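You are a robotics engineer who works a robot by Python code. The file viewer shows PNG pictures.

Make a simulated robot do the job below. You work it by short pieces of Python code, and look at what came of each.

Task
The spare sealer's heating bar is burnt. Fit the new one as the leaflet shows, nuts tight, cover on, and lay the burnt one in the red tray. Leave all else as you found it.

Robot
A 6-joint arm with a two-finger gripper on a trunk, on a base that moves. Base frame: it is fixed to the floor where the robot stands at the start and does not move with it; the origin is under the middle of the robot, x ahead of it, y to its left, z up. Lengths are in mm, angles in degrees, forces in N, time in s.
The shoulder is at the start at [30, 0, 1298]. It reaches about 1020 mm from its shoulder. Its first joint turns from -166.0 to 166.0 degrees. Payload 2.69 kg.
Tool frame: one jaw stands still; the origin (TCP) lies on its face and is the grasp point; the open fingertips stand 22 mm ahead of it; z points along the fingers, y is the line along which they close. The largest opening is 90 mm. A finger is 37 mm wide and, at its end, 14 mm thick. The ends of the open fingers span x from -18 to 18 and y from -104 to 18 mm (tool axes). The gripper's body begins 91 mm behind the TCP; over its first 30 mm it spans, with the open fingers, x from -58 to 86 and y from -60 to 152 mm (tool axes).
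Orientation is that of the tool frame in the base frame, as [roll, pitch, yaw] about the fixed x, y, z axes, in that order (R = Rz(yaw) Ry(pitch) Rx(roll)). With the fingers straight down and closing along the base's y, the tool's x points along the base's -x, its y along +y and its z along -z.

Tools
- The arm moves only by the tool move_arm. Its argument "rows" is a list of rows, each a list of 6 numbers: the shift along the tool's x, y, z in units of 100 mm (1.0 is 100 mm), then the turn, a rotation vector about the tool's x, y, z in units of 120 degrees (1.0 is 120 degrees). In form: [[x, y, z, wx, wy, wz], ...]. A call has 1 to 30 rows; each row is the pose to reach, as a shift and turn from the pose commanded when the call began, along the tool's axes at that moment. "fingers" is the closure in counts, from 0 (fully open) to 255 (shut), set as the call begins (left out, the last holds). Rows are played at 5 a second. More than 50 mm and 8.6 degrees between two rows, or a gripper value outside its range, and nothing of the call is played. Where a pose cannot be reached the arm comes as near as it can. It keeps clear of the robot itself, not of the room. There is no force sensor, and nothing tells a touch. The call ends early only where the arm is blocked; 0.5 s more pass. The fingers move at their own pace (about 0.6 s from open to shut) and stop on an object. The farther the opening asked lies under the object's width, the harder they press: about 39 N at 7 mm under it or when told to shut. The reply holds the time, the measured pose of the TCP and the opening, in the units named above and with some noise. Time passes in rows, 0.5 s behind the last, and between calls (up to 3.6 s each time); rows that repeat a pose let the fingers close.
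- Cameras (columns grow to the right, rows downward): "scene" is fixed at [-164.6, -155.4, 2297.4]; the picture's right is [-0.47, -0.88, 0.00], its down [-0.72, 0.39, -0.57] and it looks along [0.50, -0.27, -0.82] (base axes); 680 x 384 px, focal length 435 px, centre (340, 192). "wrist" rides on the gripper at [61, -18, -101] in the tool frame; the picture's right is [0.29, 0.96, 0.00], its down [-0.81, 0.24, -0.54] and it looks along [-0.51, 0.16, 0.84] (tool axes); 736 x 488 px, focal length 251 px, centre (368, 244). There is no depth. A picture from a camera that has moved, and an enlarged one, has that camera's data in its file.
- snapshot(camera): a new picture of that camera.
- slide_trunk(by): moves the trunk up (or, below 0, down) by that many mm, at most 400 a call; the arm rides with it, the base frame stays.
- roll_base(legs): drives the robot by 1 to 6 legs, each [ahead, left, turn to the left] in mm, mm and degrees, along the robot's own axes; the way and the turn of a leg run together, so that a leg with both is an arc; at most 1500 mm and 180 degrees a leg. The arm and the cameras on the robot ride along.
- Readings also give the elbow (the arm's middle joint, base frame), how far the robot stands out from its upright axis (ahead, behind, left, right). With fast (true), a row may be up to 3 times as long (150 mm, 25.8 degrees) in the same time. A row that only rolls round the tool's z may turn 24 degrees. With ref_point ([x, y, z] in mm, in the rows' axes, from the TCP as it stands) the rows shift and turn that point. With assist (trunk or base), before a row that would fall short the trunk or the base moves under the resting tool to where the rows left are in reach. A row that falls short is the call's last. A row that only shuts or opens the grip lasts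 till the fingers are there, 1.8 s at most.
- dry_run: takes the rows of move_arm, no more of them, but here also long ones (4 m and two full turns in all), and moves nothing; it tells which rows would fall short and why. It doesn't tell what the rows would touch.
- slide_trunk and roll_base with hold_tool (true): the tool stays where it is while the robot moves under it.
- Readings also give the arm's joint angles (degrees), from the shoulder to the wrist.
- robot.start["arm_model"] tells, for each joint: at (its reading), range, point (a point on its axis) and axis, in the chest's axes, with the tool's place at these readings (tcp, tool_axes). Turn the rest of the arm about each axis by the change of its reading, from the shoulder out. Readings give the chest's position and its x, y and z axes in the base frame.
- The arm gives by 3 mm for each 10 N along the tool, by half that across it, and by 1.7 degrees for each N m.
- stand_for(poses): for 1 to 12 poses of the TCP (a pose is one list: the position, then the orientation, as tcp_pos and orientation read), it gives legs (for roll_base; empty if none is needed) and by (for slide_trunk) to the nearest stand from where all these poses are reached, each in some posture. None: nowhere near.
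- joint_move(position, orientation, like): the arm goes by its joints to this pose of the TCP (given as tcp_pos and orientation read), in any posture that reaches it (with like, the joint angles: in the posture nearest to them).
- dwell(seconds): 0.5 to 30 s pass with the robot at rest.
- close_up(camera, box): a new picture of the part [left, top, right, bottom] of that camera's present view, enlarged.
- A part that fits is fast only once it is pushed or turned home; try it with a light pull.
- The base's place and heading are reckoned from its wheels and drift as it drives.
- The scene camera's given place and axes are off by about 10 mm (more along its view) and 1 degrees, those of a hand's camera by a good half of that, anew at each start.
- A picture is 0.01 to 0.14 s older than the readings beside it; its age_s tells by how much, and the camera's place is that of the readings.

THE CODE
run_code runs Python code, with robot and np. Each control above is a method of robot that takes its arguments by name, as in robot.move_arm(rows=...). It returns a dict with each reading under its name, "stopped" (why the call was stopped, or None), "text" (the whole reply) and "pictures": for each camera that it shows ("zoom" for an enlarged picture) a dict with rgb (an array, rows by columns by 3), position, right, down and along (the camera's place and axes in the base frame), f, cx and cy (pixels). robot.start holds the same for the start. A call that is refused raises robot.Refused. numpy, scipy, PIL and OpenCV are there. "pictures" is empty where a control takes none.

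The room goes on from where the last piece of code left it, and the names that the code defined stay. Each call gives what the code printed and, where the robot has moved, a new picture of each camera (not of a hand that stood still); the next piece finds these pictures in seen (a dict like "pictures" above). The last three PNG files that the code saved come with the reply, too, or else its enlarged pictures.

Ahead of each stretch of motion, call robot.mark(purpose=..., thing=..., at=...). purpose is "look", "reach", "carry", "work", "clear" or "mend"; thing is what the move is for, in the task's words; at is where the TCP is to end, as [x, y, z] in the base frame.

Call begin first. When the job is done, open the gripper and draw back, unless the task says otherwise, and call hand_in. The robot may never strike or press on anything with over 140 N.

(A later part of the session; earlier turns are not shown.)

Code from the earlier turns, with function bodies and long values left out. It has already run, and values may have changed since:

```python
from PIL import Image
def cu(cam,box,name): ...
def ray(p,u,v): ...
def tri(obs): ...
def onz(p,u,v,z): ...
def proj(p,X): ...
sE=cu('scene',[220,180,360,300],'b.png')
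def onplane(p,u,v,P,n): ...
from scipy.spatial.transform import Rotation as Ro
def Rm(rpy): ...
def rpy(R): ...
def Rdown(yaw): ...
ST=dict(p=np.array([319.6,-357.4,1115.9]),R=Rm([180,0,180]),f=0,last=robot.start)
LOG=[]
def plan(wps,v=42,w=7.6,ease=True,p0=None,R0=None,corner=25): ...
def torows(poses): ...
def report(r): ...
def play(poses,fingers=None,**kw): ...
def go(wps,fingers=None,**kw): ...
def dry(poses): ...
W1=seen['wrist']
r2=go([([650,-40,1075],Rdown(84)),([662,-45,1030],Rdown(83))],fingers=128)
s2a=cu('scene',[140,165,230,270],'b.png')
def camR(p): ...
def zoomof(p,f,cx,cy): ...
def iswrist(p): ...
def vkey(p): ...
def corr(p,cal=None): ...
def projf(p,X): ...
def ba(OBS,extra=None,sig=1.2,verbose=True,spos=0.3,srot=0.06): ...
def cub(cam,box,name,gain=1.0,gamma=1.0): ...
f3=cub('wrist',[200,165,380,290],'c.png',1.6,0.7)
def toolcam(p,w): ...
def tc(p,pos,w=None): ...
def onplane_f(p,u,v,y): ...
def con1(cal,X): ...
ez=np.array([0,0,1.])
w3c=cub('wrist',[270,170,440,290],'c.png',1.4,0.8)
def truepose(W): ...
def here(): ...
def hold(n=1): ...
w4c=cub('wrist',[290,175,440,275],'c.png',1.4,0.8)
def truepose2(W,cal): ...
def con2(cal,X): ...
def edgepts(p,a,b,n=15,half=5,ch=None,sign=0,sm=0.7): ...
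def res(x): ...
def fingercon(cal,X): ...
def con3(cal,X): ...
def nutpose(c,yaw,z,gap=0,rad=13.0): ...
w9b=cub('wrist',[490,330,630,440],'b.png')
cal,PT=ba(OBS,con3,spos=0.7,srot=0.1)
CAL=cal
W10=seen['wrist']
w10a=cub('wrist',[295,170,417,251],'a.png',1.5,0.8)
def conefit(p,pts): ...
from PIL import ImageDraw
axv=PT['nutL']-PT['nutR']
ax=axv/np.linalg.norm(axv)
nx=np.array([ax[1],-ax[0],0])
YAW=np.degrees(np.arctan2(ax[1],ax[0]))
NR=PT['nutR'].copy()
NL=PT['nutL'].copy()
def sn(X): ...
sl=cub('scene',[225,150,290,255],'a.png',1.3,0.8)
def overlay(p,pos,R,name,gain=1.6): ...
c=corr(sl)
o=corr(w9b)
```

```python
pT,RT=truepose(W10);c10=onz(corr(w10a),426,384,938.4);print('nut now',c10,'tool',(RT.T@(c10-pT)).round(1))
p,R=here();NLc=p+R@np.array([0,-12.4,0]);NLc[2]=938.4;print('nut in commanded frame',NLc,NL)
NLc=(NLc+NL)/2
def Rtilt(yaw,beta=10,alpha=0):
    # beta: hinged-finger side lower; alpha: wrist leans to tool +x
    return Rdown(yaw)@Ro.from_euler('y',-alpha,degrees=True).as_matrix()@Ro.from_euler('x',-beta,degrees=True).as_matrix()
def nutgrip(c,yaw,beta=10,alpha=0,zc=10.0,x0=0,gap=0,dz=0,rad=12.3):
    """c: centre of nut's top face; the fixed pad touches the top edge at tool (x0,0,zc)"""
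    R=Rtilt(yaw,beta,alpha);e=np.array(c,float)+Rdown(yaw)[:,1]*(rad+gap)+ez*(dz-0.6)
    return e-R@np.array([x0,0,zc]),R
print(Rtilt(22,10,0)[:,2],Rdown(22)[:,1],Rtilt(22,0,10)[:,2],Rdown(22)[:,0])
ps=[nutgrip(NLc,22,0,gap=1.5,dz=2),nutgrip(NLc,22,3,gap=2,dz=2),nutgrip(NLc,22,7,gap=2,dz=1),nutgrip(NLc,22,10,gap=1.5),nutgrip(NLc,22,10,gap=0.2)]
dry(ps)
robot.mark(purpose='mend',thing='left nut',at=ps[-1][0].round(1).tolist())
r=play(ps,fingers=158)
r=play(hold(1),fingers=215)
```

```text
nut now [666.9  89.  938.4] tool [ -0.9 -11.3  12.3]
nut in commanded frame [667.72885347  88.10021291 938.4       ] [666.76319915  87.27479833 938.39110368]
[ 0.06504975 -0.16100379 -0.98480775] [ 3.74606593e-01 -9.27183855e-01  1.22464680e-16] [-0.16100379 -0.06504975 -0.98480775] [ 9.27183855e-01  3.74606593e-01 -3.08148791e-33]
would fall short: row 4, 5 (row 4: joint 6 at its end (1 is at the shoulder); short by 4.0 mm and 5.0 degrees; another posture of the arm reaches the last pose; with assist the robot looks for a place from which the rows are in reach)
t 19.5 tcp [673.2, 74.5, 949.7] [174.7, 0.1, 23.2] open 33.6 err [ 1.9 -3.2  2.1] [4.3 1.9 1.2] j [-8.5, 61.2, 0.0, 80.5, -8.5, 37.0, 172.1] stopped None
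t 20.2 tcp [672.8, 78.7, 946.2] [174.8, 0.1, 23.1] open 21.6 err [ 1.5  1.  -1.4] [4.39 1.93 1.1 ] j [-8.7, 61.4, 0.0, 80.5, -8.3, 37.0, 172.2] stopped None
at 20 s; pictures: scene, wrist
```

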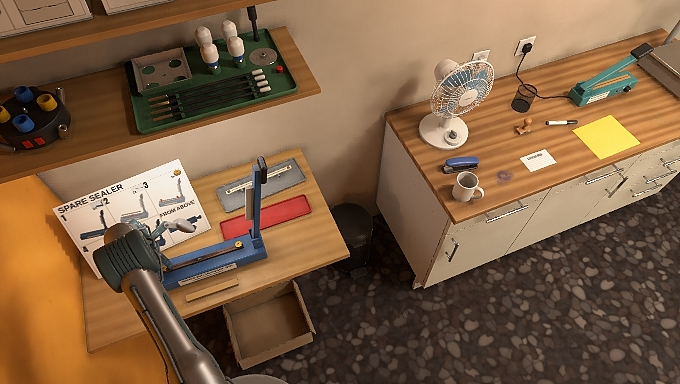

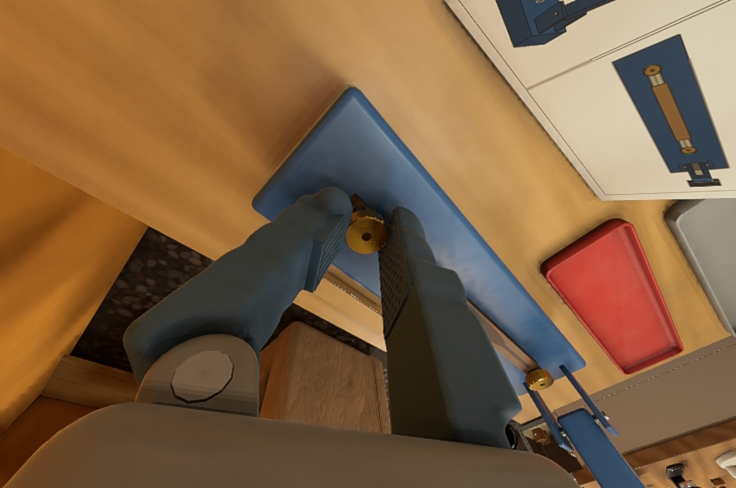

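```python
print(LOG[-2]['text']);print(LOG[-1]['text'])
print(robot.dry_run(rows=[[0,0,0,0,0,0]])['text'])
W11=seen['wrist']
w11a=cub('wrist',[295,180,417,261],'a.png',1.5,0.8)
s11=cub('scene',[225,150,290,255],'b.png',1.3,0.8)
w11b=cub('wrist',[490,330,630,440],'c.png')
print(proj(corr(w11a),NL),proj(corr(w11b),NR),truepose(W11))
print(ps[3][0],ps[4][0],ps[2][0])
```

```text
time_s: 19.5
tcp_pos: [673.2, 74.5, 949.7]
orientation: [174.7, 0.1, 23.2]
opening: 33.6
joint angles: [-8.5, 61.2, 0.0, 80.5, -8.5, 37.0, 172.1]
elbow: [398.4, 54.8, 1459.9]
out of reach, approached as far as the arm can: row 4 (row 4: joint 6 at its end (1 is at the shoulder); short by 4.0 mm and 5.0 degrees)
joints allow a turn about the tool's z of: [0.0, -340.0]
trunk travel left (down, up): [-367.0, 173.0]
robot x, y, heading: [3.2, 0.7, 0.2]
stands out: [748.0, 270.0, 270.0, 270.0]
chest position: [5.7, 0.4, 1296.8]
chest axes: [[1.0, 0.0001, -0.0039], [-0.0001, 1.0, -0.0004], [0.0039, 0.0004, 1.0]]
time_s: 20.2
tcp_pos: [672.8, 78.7, 946.2]
orientation: [174.8, 0.1, 23.1]
opening: 21.6
joint angles: [-8.7, 61.4, 0.0, 80.5, -8.3, 37.0, 172.2]
elbow: [402.3, 55.5, 1458.6]
joints allow a turn about the tool's z of: [0.0, -340.0]
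trunk travel left (down, up): [-367.0, 173.0]
robot x, y, heading: [3.1, 0.9, 0.2]
stands out: [746.0, 270.0, 270.0, 270.0]
chest position: [4.8, 2.4, 1298.2]
chest axes: [[1.0, 0.0008, -0.0039], [-0.0008, 1.0, -0.0021], [0.0039, 0.0021, 1.0]]
every row is in reach
a.png 1510.9 440.3 385.6
b.png 1592.2 641.7 153.6
c.png 1112.6 -483.8 -381.5
[438.7 354.4] [292.5 248.5] (array([671.34925715,  79.04731188, 946.82720172]), array([[ 0.91981298,  0.39099836,  0.03262443],
       [ 0.39234808, -0.91604373, -0.08322782],
       [-0.00265654,  0.08935416, -0.99599637]]))
[671.76509978  76.50240629 947.64362937] [671.2781112   77.70774531 947.64362937] [672.14637     75.55872938 948.72101335]
at 20 s; pictures: scene, wrist, a.png, b.png, c.png
```

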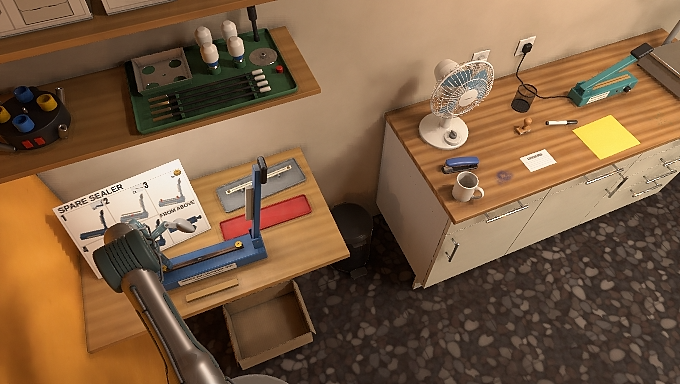

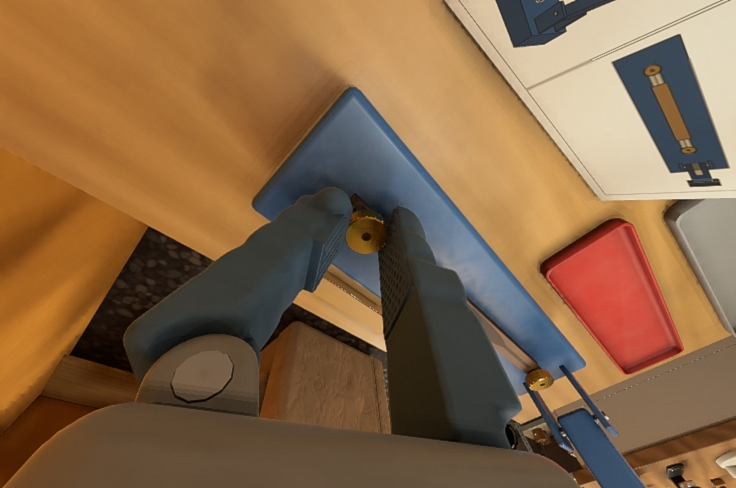

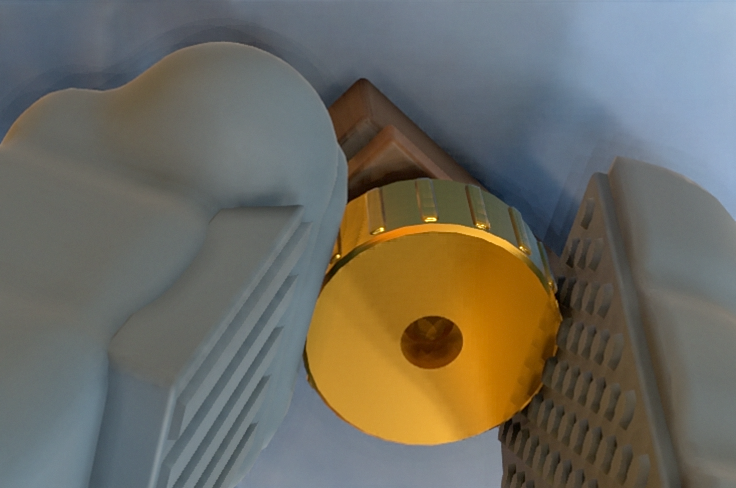

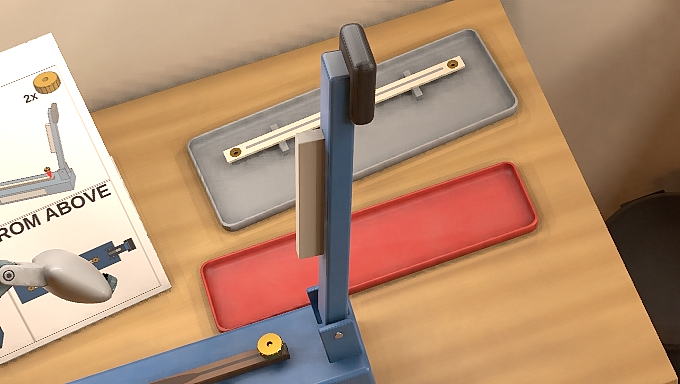

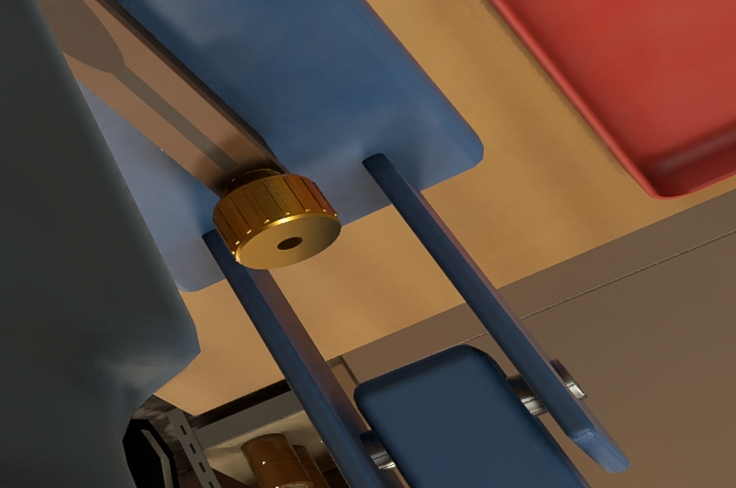

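```python
def play(poses,fingers=None,**kw):
    rows=torows(poses)
    t=robot.dry_run(rows=rows)['text']
    if 'every row is in reach' not in t: raise RuntimeError(t)
    if fingers is not None: kw['fingers']=int(fingers);ST['f']=int(fingers)
    r=robot.move_arm(rows=rows,**kw)
    ST['p'],ST['R']=np.array(poses[-1][0],float),poses[-1][1]
    ST['last']=r;LOG.append(r);report(r)
    if r['stopped'] or 'out of reach' in r['text']: print(r['text']);raise RuntimeError('stopped')
    return r
pT,RT=truepose(W11);c11=onz(corr(w11a),432,342,938.4);nt=RT.T@(c11-pT);print('nut',c11,'in tool',nt.round(1))
ST['p']=np.array([672.3,74.0,949.4]);ST['R']=Rm([174.75,0.0,23.0])
p0=np.array([671.9,78.2,946.6]);R0=ST['R'].copy();AXIS=p0+R0@nt;print(AXIS)
def Rz(a): return Ro.from_euler('z',a,degrees=True).as_matrix()
def orbit(p0,R0,c,ang,rise=0,step=8.4,ease=True):
    n=int(np.ceil(abs(ang)/step+(1 if ease else 0)));wt=np.ones(n)
    if ease and n>=3: wt[0]=wt[-1]=.5
    s=np.cumsum(wt)/wt.sum();c=np.array(c,float)
    return [(c+Rz(ang*k)@(p0-c)+ez*rise*k,Rz(ang*k)@R0) for k in s]
robot.mark(purpose='work',thing='left nut',at=orbit(p0,R0,AXIS,90)[-1][0].round(1).tolist())
r=play([(p0,R0)]+orbit(p0,R0,AXIS,90,0.5),fingers=255)
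```

```text
nut [667.4  88.6 938.4] in tool [  0.1 -11.    7.5]
[667.99526518  87.75162042 938.1508696 ]
t 23.2 tcp [677.3, 93.0, 948.1] [175.2, 0.1, 112.9] open 21.3 err [-0.2  1.3  1. ] [-0.27  0.38 -0.1 ] j [-7.6, 60.8, 0.0, 82.0, 2.3, 32.4, 72.8] stopped None
at 23 s; pictures: scene, wrist
```

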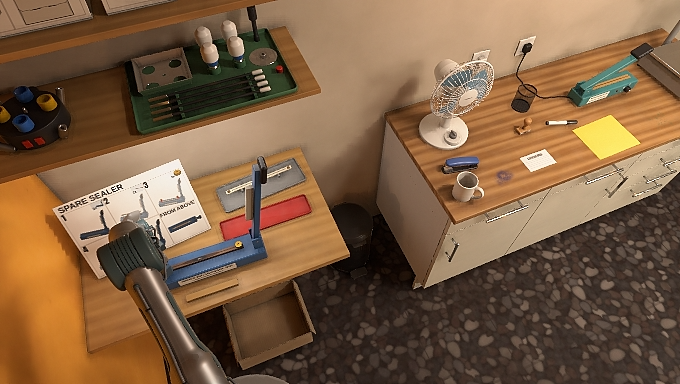

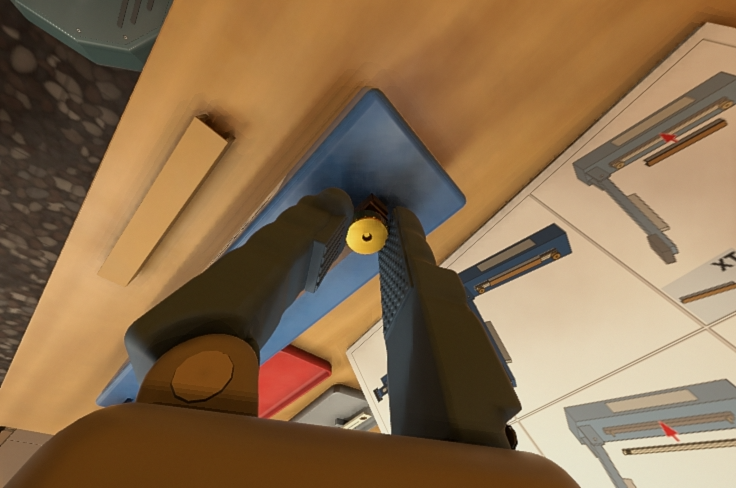

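```python
W12=seen['wrist']
w12a=cub('wrist',[295,180,417,261],'a.png',1.5,0.8)
w12b=cub('wrist',[160,95,280,175],'b.png',1.3,0.8)
w12c=cub('wrist',[560,40,736,280],'c.png')
pT,RT=truepose(W12);print(pT,pT+RT@nt)
```

```text
a.png 1510.9 440.3 385.6
b.png 1529.8 1270.8 908.9
c.png 509.9 -12.3 414.8
[675.65429775  91.86903527 947.11157101] [666.02499049  87.95244075 938.75663594]
at 23 s; pictures: a.png, b.png, c.png
```

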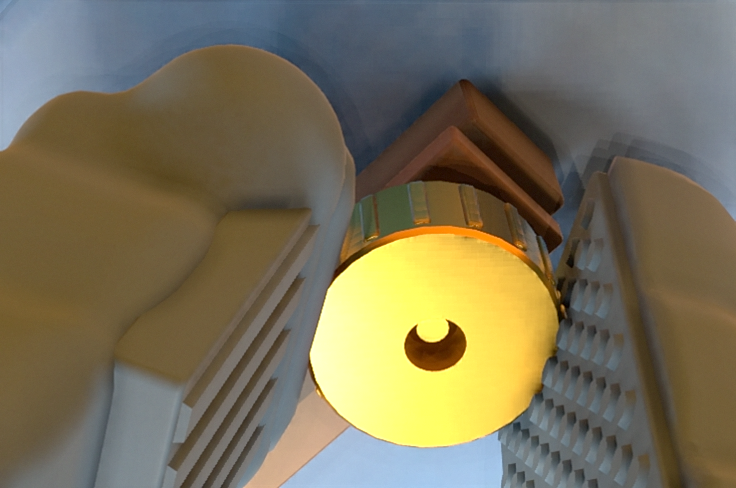

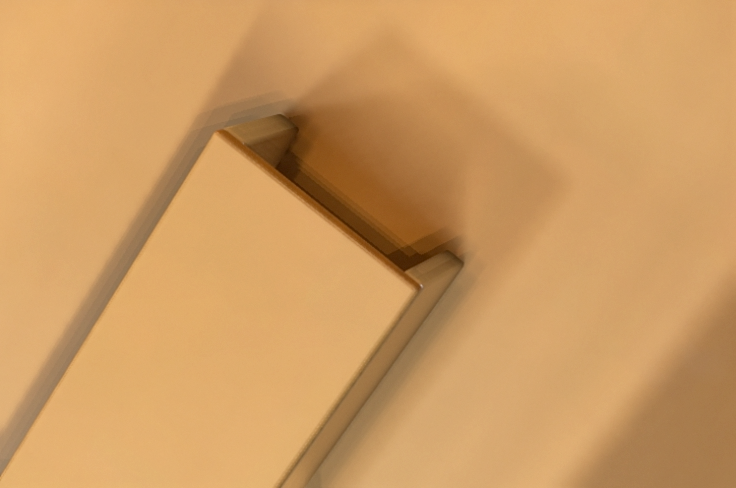

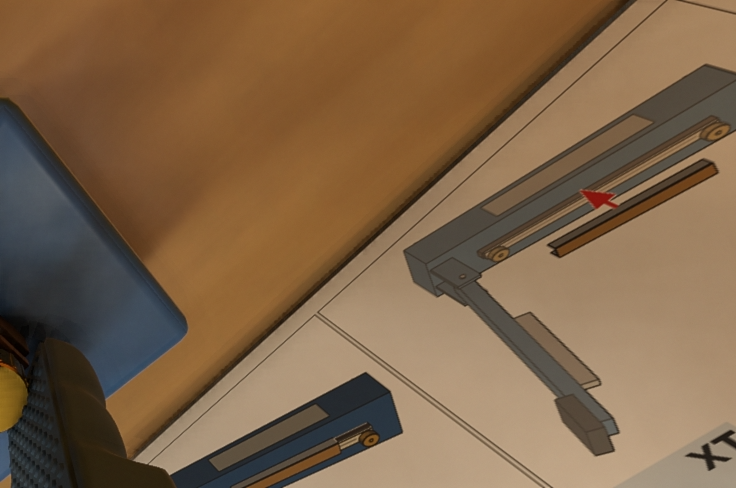

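```python
AXIS=np.array([667.3,87.7,938.4]);p,R=here();p0=np.array([676.7,92.3,947.5])
ps=orbit(p0,R,AXIS,236.25,1.5)
robot.mark(purpose='work',thing='left nut',at=ps[-1][0].round(1).tolist())
print(len(ps))
r=play(ps)
```

```text
30
Traceback (most recent call last):
  File "code43", line 6, in <module>
    r=play(ps)
  File "code41", line 5, in play
    if 'every row is in reach' not in t: raise RuntimeError(t)
                                         ^^^^^^^^^^^^^^^^^^^^^
RuntimeError: would fall short: row 23, 24, 25, 26, 27, 28, 29, 30 (row 23: joint 6 at its end (1 is at the shoulder); short by 1.0 mm and 86.0 degrees; another posture of the arm reaches the last pose; with assist the robot looks for a place from which the rows are in reach)
at 23 s; pictures: scene, wrist
```

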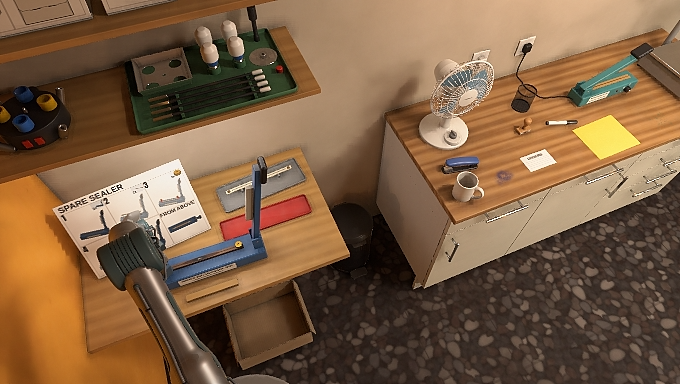

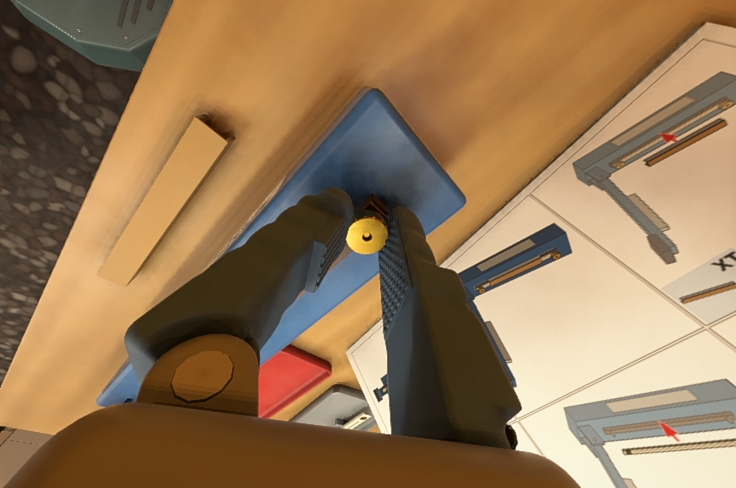

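```python
def torows(poses):
    p0,R0=ST['p'],ST['R'];prev=np.zeros(3);out=[]
    for p,R in poses:
        v=np.degrees(Ro.from_matrix(R0.T@R).as_rotvec());a=np.linalg.norm(v)
        if a>1e-6:
            v=min([v/a*(a+360*k) for k in(-1,0,1)],key=lambda q:np.linalg.norm(q-prev))
        prev=v;out.append(list(map(float,np.r_[R0.T@(p-p0)/100,v/120])))
    return out
r=play(ps)
```

```text
t 29.6 tcp [667.2, 78.6, 948.4] [174.5, 0.4, -10.3] open 20.8 err [ 1.3  1.3 -0.6] [-0.17  0.44  0.45] j [-8.9, 62.2, 0.0, 78.3, -7.5, 41.6, -155.1] stopped None
at 30 s; pictures: scene, wrist
```

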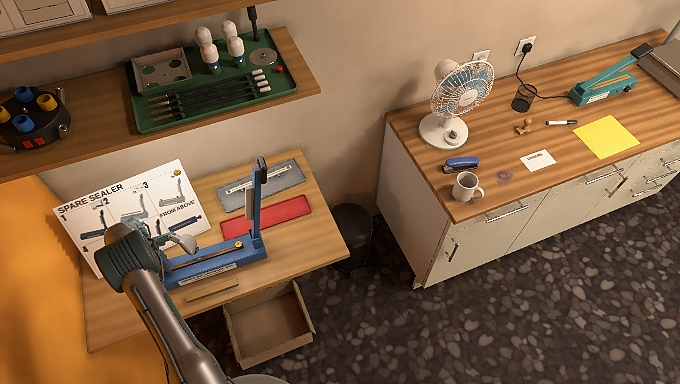

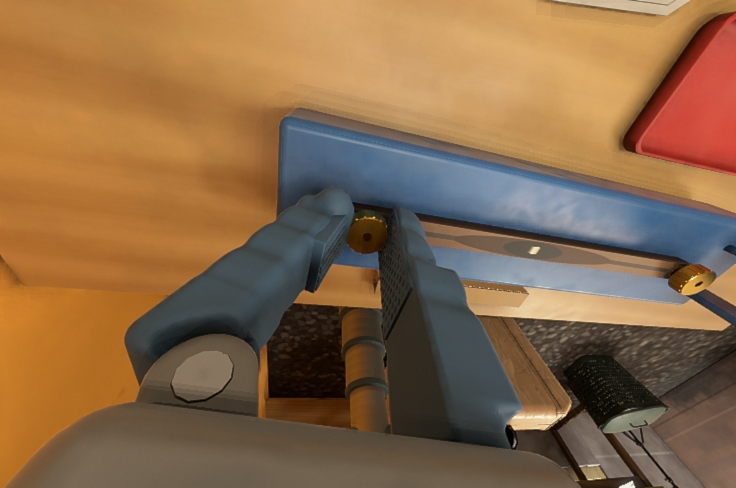

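```python
W13=seen['wrist']
w13a=cub('wrist',[295,180,417,261],'a.png',1.5,0.8)
w13b=cub('wrist',[614,230,736,311],'b.png',1.3,0.8)
s13=cub('scene',[145,240,235,295],'c.png',1.3,0.8)
pT,RT=truepose(W13);print(pT,pT+RT@nt,proj(corr(w13b),NR))
```

```text
a.png 1510.9 440.3 385.6
b.png 1510.9 -1481.1 84.3
c.png 3039.6 1387.3 -335.1
[664.95514683  77.8801103  947.84144719] [666.88197015  87.98984486 939.35918156] [512.7 329.3]
at 30 s; pictures: a.png, b.png, c.png
```

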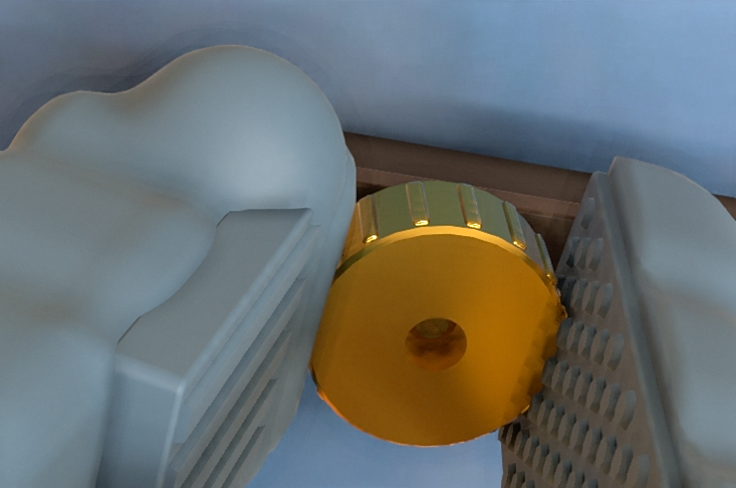

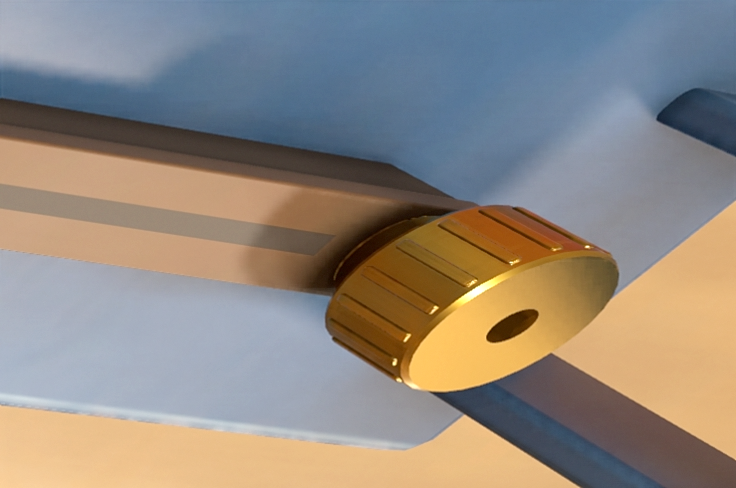

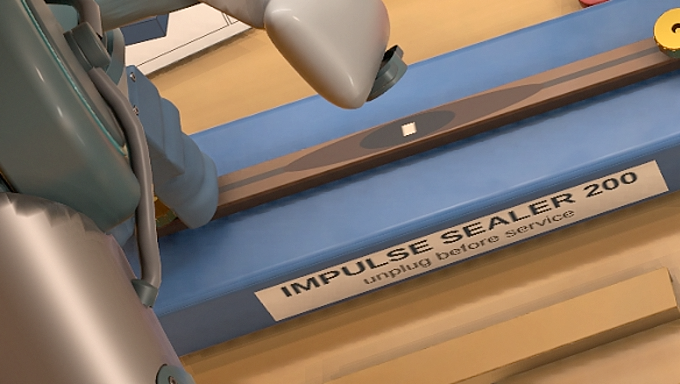

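```python
p,R=here()
robot.mark(purpose='work',thing='left nut',at=(p+2.5*ez).round(1).tolist())
r=play([(p+1.2*ez,R),(p+2.5*ez,R)])
w14a=cub('wrist',[295,180,417,261],'a.png',1.5,0.8)
w14b=cub('wrist',[614,230,736,311],'b.png',1.3,0.8)
```

```text
t 30.1 tcp [667.2, 78.6, 948.4] [174.5, 0.4, -10.2] open 20.8 err [ 1.3  1.3 -3.1] [-0.17  0.44  0.55] j [-8.9, 62.1, 0.0, 78.5, -7.6, 41.6, -155.1] stopped None
a.png 1510.9 440.3 385.6
b.png 1510.9 -1481.1 84.3
at 30 s; pictures: scene, wrist, a.png, b.png
```

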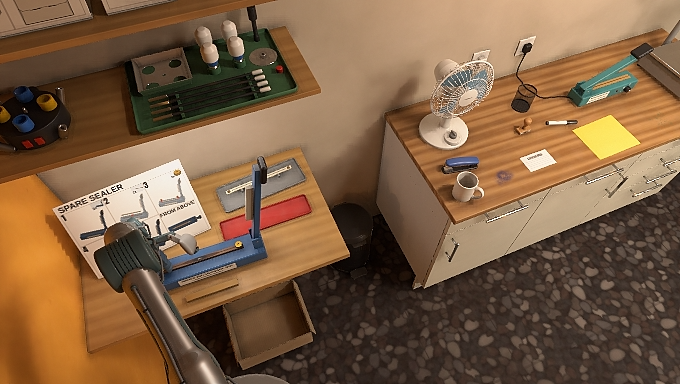

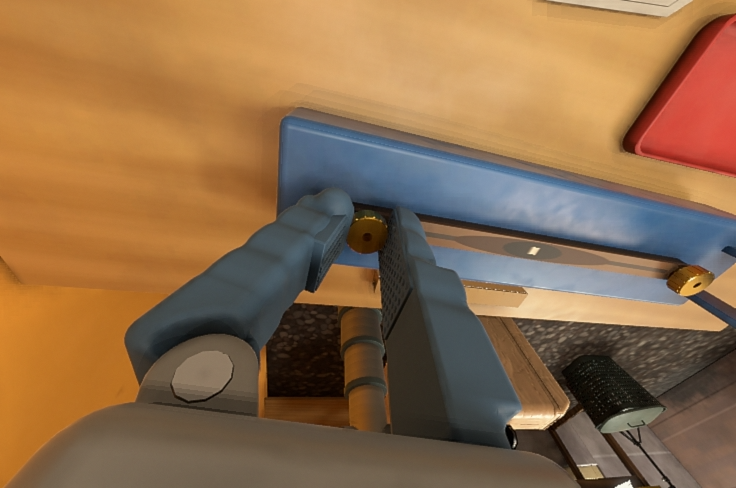

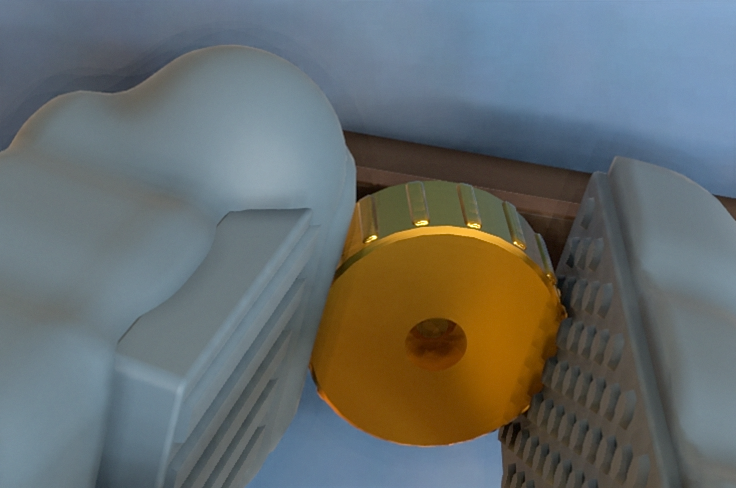

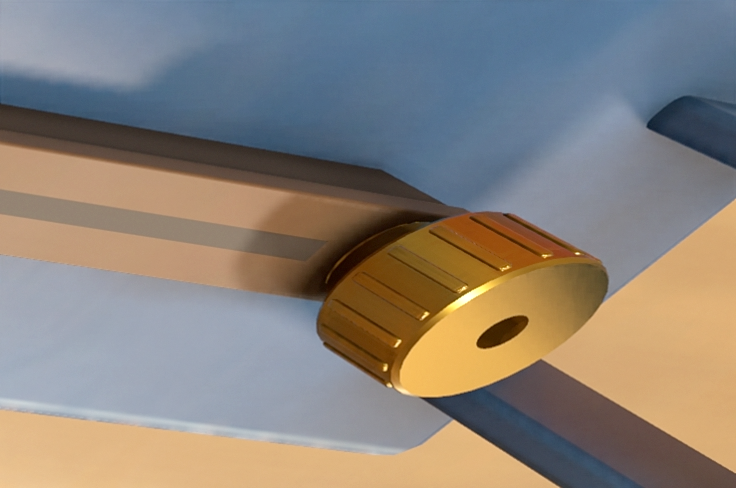

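```python
def about(p,R,c,ang,dz=0,gap=0):
    c=np.array(c,float);R2=Rz(ang)@R;q=c+Rz(ang)@(p-c);yh=R2[:,1].copy();yh[2]=0;yh/=np.linalg.norm(yh)
    return q+ez*dz+yh*gap,R2
def rewind(p,R,c,ang,lift=15,step=21,gap=3.0,endgap=0.7):
    n=int(np.ceil(abs(ang)/step))+1;wt=np.ones(n);wt[0]=wt[-1]=.5;s=np.cumsum(wt)/wt.sum()
    ps=[about(p,R,c,0,0,1.0),about(p,R,c,0,lift*0.3,gap)]
    for i,k in enumerate(s):
        ps.append(about(p,R,c,ang*k,lift*(0.75 if i==0 else 0.7 if i==n-1 else 1),gap))
    ps+=[about(p,R,c,ang,lift*0.2,gap),about(p,R,c,ang,0,endgap)]
    return ps
p,R=here();AXIS=np.array([667.5,88.1,940]);pg=p+np.array([0.2,0.5,-3.3])
ps=rewind(pg,R,AXIS,-322)
robot.mark(purpose='reach',thing='left nut',at=ps[-1][0].round(1).tolist())
r=play(ps,fingers=160,fast=True)
r=play([about(pg,R,AXIS,-322)],fingers=255)
```

```text
t 34.7 tcp [675.7, 77.3, 947.2] [174.5, -0.1, 27.2] open 34.0 err [ 2.7 -1.2 -1. ] [-0.18 -0.2  -0.05] j [-8.8, 61.3, 0.0, 80.6, -8.7, 36.4, 168.7] stopped None
t 35.5 tcp [673.6, 80.2, 946.2] [174.6, 0.1, 27.3] open 21.4 err [ 0.9  1.1 -2. ] [-0.18  0.02  0.05] j [-9.0, 61.3, 0.0, 80.7, -8.8, 36.4, 168.9] stopped None
at 36 s; pictures: scene, wrist
```

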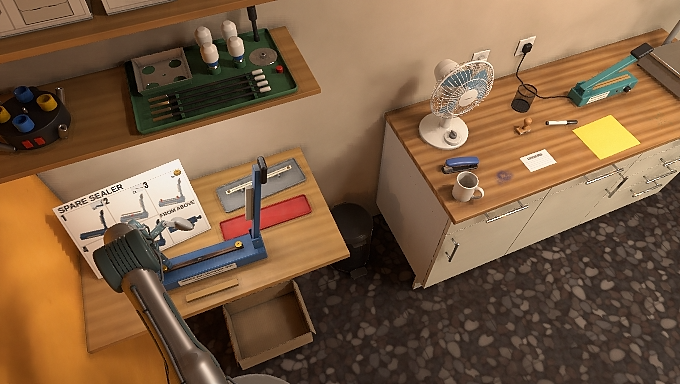

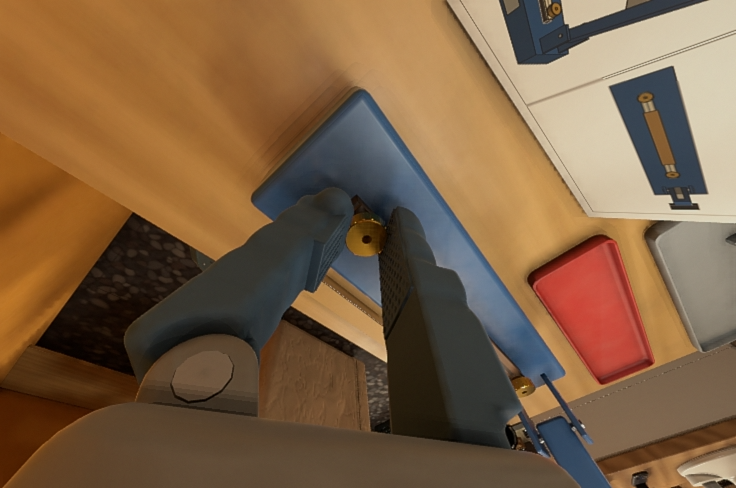

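```python
W15=seen['wrist'];w15a=cub('wrist',[295,180,417,261],'a.png',1.5,0.8)
robot.mark(purpose='work',thing='left nut',at=[667,88,952])
tot=0
for ang,rise in ((120,1.6),(105,0.6),(100,0.6)):
    p,R=here();r=play(orbit(p,R,AXIS,ang,rise,step=12),fast=True);tot+=ang
    e=r['tcp_pos'][2]-ST['p'][2]
    if e>-1.0: break
print(tot)
w16a=cub('wrist',[295,180,417,261],'b.png',1.5,0.8)
```

```text
a.png 1510.9 440.3 385.6
t 38.1 tcp [672.6, 96.9, 948.6] [175.1, 0.1, 147.1] open 21.0 err [-0.  -0.2 -1.2] [-0.35  0.11 -0.15] j [-7.2, 60.8, 0.0, 81.9, 6.7, 34.0, 34.6] stopped None
t 40.4 tcp [659.2, 89.3, 948.9] [174.9, -0.3, -108.1] open 21.0 err [ 1.7 -1.4 -1.5] [-0.33 -0.05 -0.35] j [-7.5, 62.6, 0.0, 77.3, 2.7, 44.6, -66.4] stopped None
t 42.7 tcp [668.1, 78.6, 948.9] [174.5, 0.0, -7.5] open 21.1 err [ 1.5  0.8 -2.1] [-0.25  0.03  0.25] j [-9.0, 62.0, 0.0, 78.7, -8.2, 41.0, -157.1] stopped None
325
b.png 1510.9 440.3 385.6
at 43 s; pictures: scene, wrist, a.png, b.png
```

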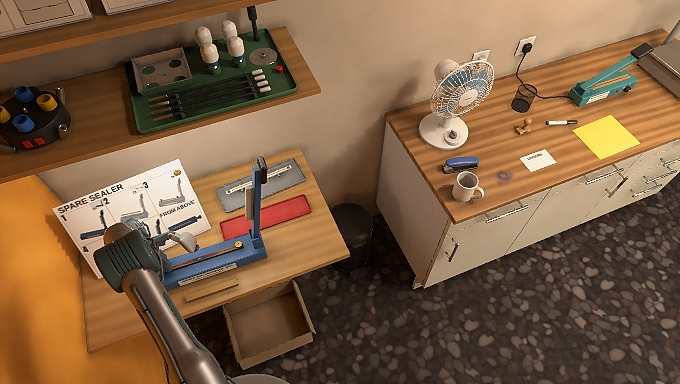

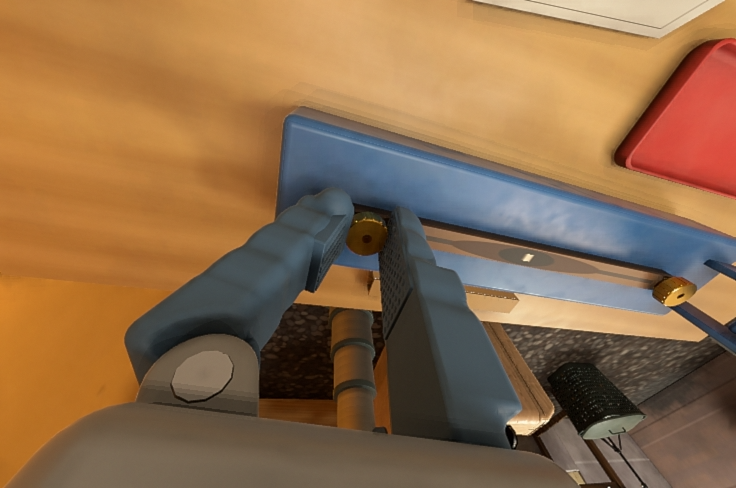

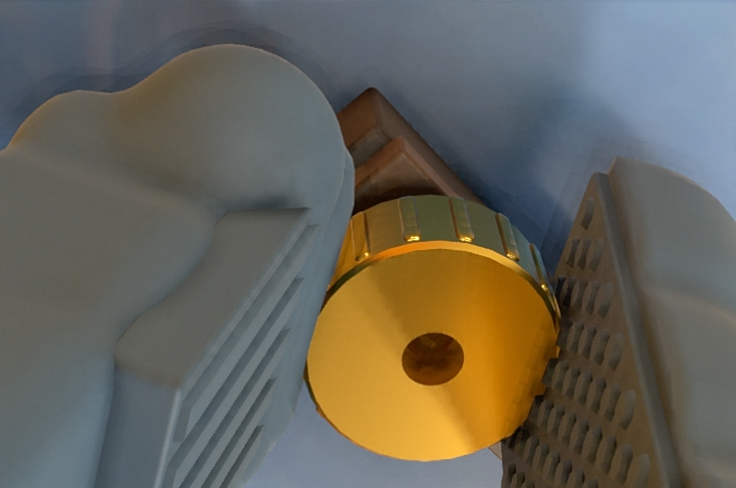

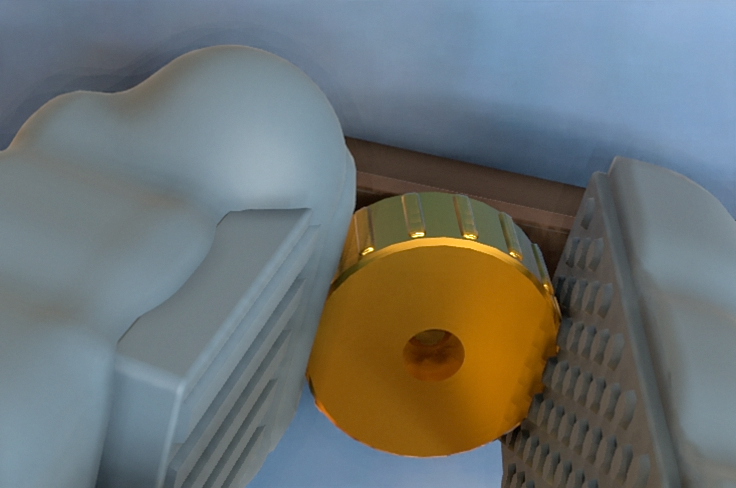

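```python
p,R=here()
robot.mark(purpose='work',thing='left nut',at=(p+2.5*ez).round(1).tolist())
r=play([(p+1.2*ez,R),(p+2.5*ez,R)])
w17a=cub('wrist',[295,180,417,261],'a.png',1.5,0.8)
```

```text
t 43.3 tcp [668.1, 78.6, 949.0] [174.1, -0.1, -7.8] open 21.1 err [ 1.5  0.8 -4.5] [-0.66 -0.01 -0.05] j [-9.1, 61.8, 0.0, 79.0, -8.4, 40.8, -156.8] stopped None
a.png 1510.9 440.3 385.6
at 43 s; pictures: scene, wrist, a.png
```

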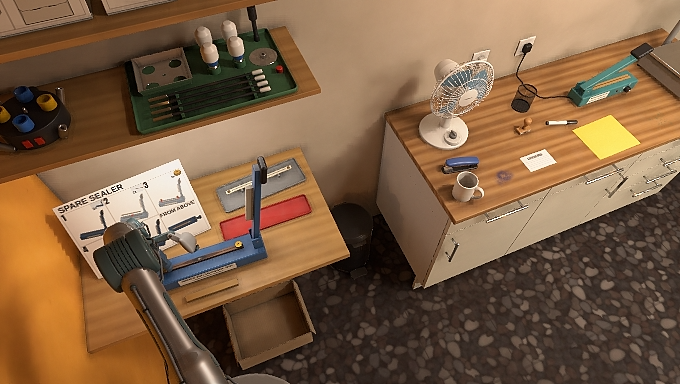

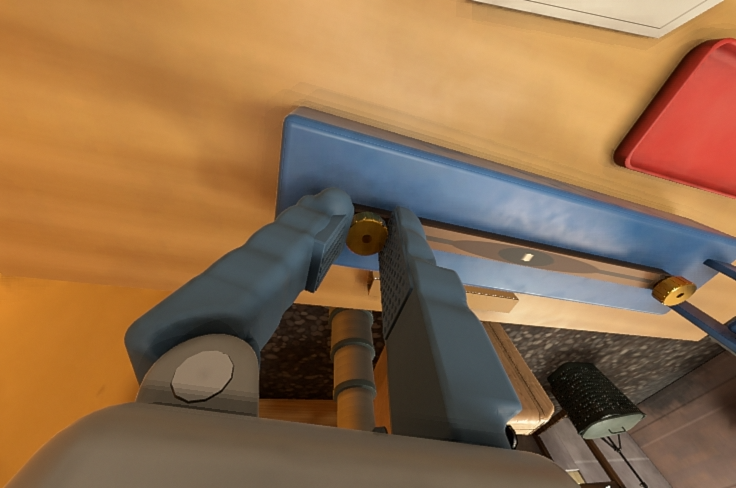

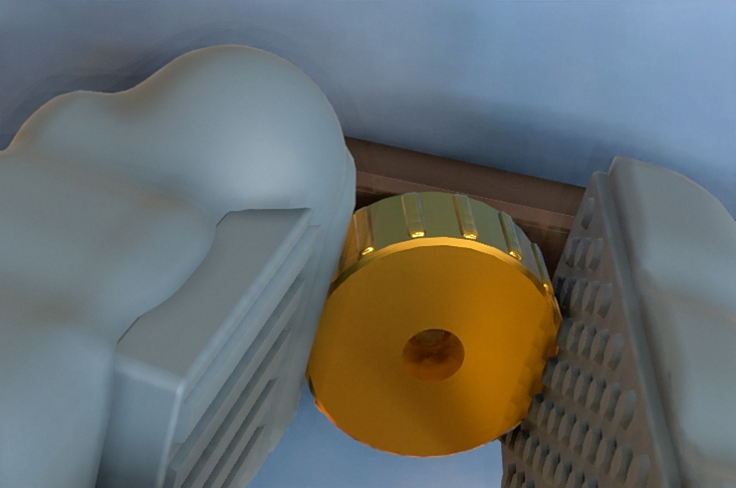

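```python
p,R=here();AXIS=np.array([667.6,88.1,940]);pg=p+np.array([0.2,0.3,-4.8]);print(pg)
ps=rewind(pg,R,AXIS,-326,endgap=0.0)
robot.mark(purpose='reach',thing='left nut',at=ps[-1][0].round(1).tolist())
r=play(ps,fingers=160,fast=True)
r=play([about(pg,R,AXIS,-326)],fingers=255)
robot.mark(purpose='work',thing='left nut',at=[667,88,953])
tot=0
for ang,rise in ((110,4.0),(110,0.4),(110,0.4)):
    p,R=here();r=play(orbit(p,R,AXIS,ang,rise,step=12),fast=True);tot+=ang
    e=r['tcp_pos'][2]-ST['p'][2]
    if e>-1.5: break
print(tot)
w18a=cub('wrist',[295,180,417,261],'b.png',1.5,0.8)
```

```text
[666.84188089  78.06949449 948.7       ]
t 47.9 tcp [674.2, 79.1, 947.8] [174.5, 0.1, 26.2] open 33.2 err [ 1.6 -0.3 -0.9] [-0.27 -0.02 -0.05] j [-8.9, 61.4, 0.0, 80.2, -8.5, 37.0, 169.5] stopped None
t 48.9 tcp [673.7, 79.2, 948.2] [174.6, 0.2, 26.2] open 22.1 err [ 1.1 -0.2 -0.5] [-0.22  0.11 -0.05] j [-9.0, 61.4, 0.0, 80.3, -8.6, 37.1, 169.6] stopped None
t 51.5 tcp [673.6, 96.5, 949.5] [175.1, 0.0, 136.1] open 20.7 err [-0.5  0.7 -3.2] [-0.25  0.24 -0.15] j [-7.4, 60.4, 0.0, 82.4, 5.7, 33.2, 46.8] stopped None
t 54.0 tcp [658.3, 91.4, 949.4] [174.6, -0.4, -113.7] open 20.7 err [ 0.1 -0.2 -3.7] [-0.31  0.3   0.05] j [-7.3, 62.5, 0.0, 77.3, 3.4, 44.9, -61.4] stopped None
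t 56.6 tcp [669.4, 77.9, 951.2] [174.5, -0.1, -3.6] open 20.7 err [ 1.9 -0.1 -2.3] [-0.26 -0.08  0.15] j [-9.0, 61.6, 0.0, 79.2, -8.4, 40.4, -161.0] stopped None
330
b.png 1510.9 440.3 385.6
at 57 s; pictures: scene, wrist, b.png
```

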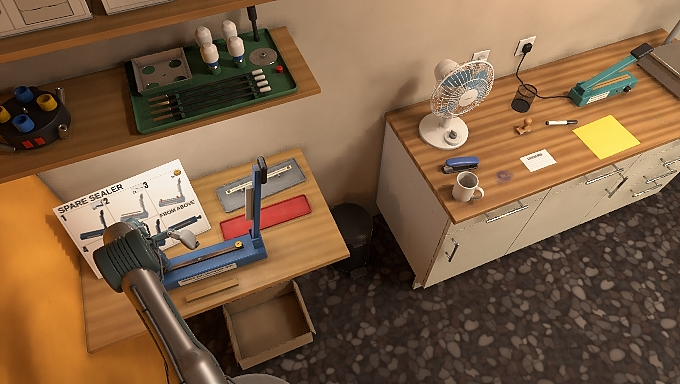

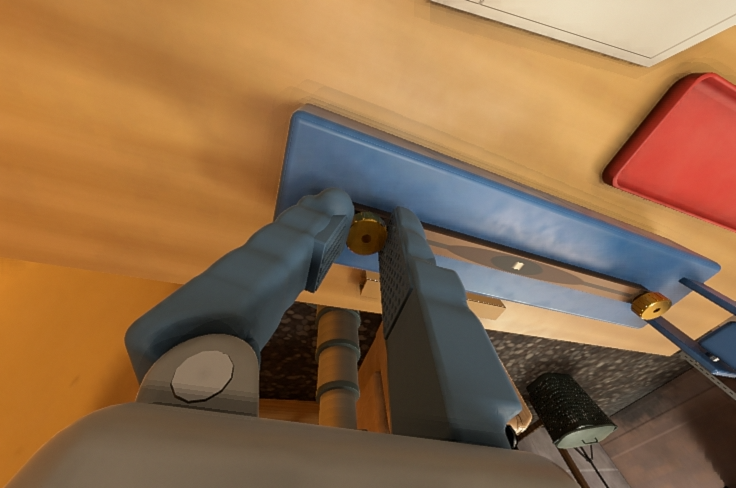

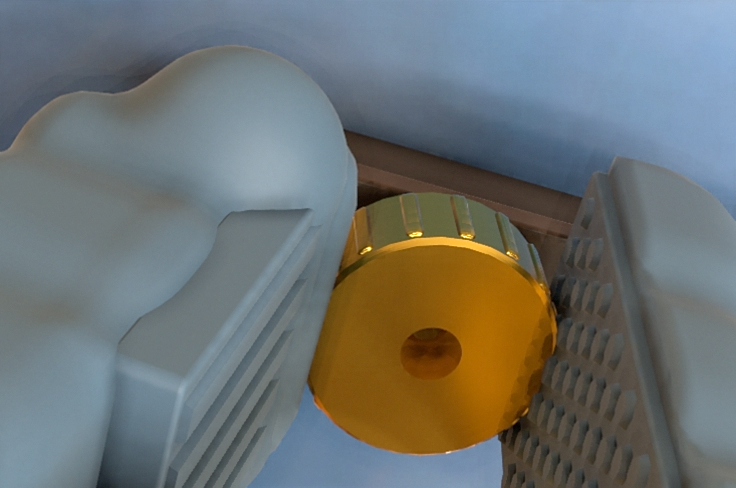

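```python
p,R=here()
robot.mark(purpose='carry',thing='left nut',at=(p+3*ez).round(1).tolist())
r=play([(p+1.5*ez,R),(p+3*ez,R)])
if r['tcp_pos'][2]>953:
    p,R=here();r=play([(p+z*ez,R) for z in (3,8,14,18)])
w19a=cub('wrist',[295,180,417,261],'a.png',1.5,0.8)
```

```text
t 57.2 tcp [669.3, 77.9, 951.7] [174.5, -0.1, -3.7] open 20.7 err [ 1.8 -0.1 -4.8] [-0.26 -0.08  0.05] j [-9.0, 61.4, 0.0, 79.5, -8.4, 40.2, -160.8] stopped None
a.png 1510.9 440.3 385.6
at 57 s; pictures: scene, wrist, a.png
```

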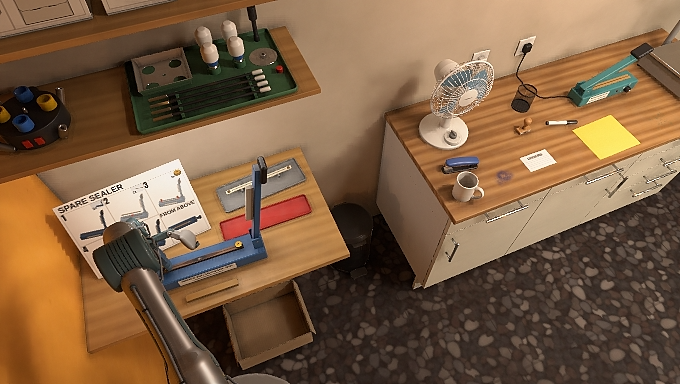

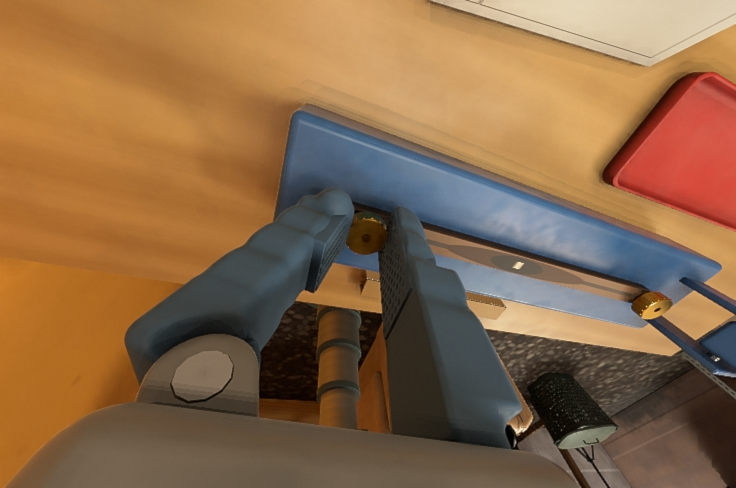

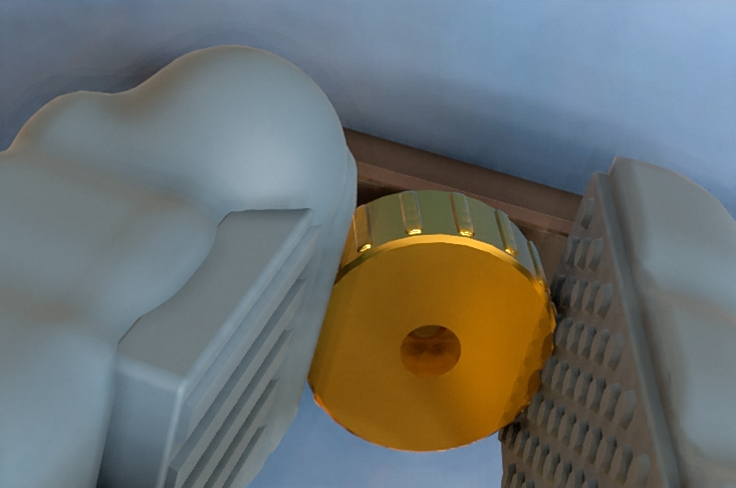

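```python
p,R=here();pg=p.copy();pg[2]=949.3;pg[:2]+=[0.1,0.0];print(pg)
ps=rewind(pg,R,AXIS,-330,endgap=0.0)
robot.mark(purpose='reach',thing='left nut',at=ps[-1][0].round(1).tolist())
r=play(ps,fingers=160,fast=True)
r=play([about(pg,R,AXIS,-330)],fingers=255)
w20a=cub('wrist',[295,180,417,261],'a.png',1.5,0.8)
robot.mark(purpose='work',thing='left nut',at=[667,88,954])
tot=0
for ang,rise in ((165,4.4),(165,0.5)):
    p,R=here();r=play(orbit(p,R,AXIS,ang,rise,step=14),fast=True);tot+=ang
    e=r['tcp_pos'][2]-ST['p'][2]
    if e>-1.5: break
print(tot)
w21a=cub('wrist',[295,180,417,261],'b.png',1.5,0.8)
```

```text
[667.64342032  78.04104458 949.3       ]
t 61.7 tcp [674.5, 78.9, 948.9] [174.6, 0.2, 26.3] open 34.0 err [ 1.8 -0.5 -0.4] [-0.22  0.11  0.05] j [-8.9, 61.2, 0.0, 80.3, -8.6, 37.1, 169.5] stopped None
t 63.0 tcp [674.7, 79.9, 949.7] [174.5, 0.2, 26.3] open 22.3 err [2.  0.5 0.4] [-0.31  0.07  0.05] j [-9.0, 61.3, 0.0, 80.3, -8.8, 37.1, 169.6] stopped None
a.png 1510.9 440.3 385.6
t 66.0 tcp [666.7, 97.2, 949.4] [174.9, -0.2, -168.8] open 20.9 err [ 1.7 -0.6 -4.3] [-0.19  0.17 -0.05] j [-6.8, 61.3, 0.0, 79.9, 8.1, 39.4, -10.6] stopped None
t 69.0 tcp [667.7, 78.7, 951.3] [174.6, 0.1, -3.5] open 20.9 err [ 0.1  0.7 -2.9] [-0.14  0.11  0.25] j [-9.0, 61.5, 0.0, 79.3, -8.2, 40.5, -161.2] stopped None
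330
b.png 1510.9 440.3 385.6
at 69 s; pictures: scene, wrist, a.png, b.png
```

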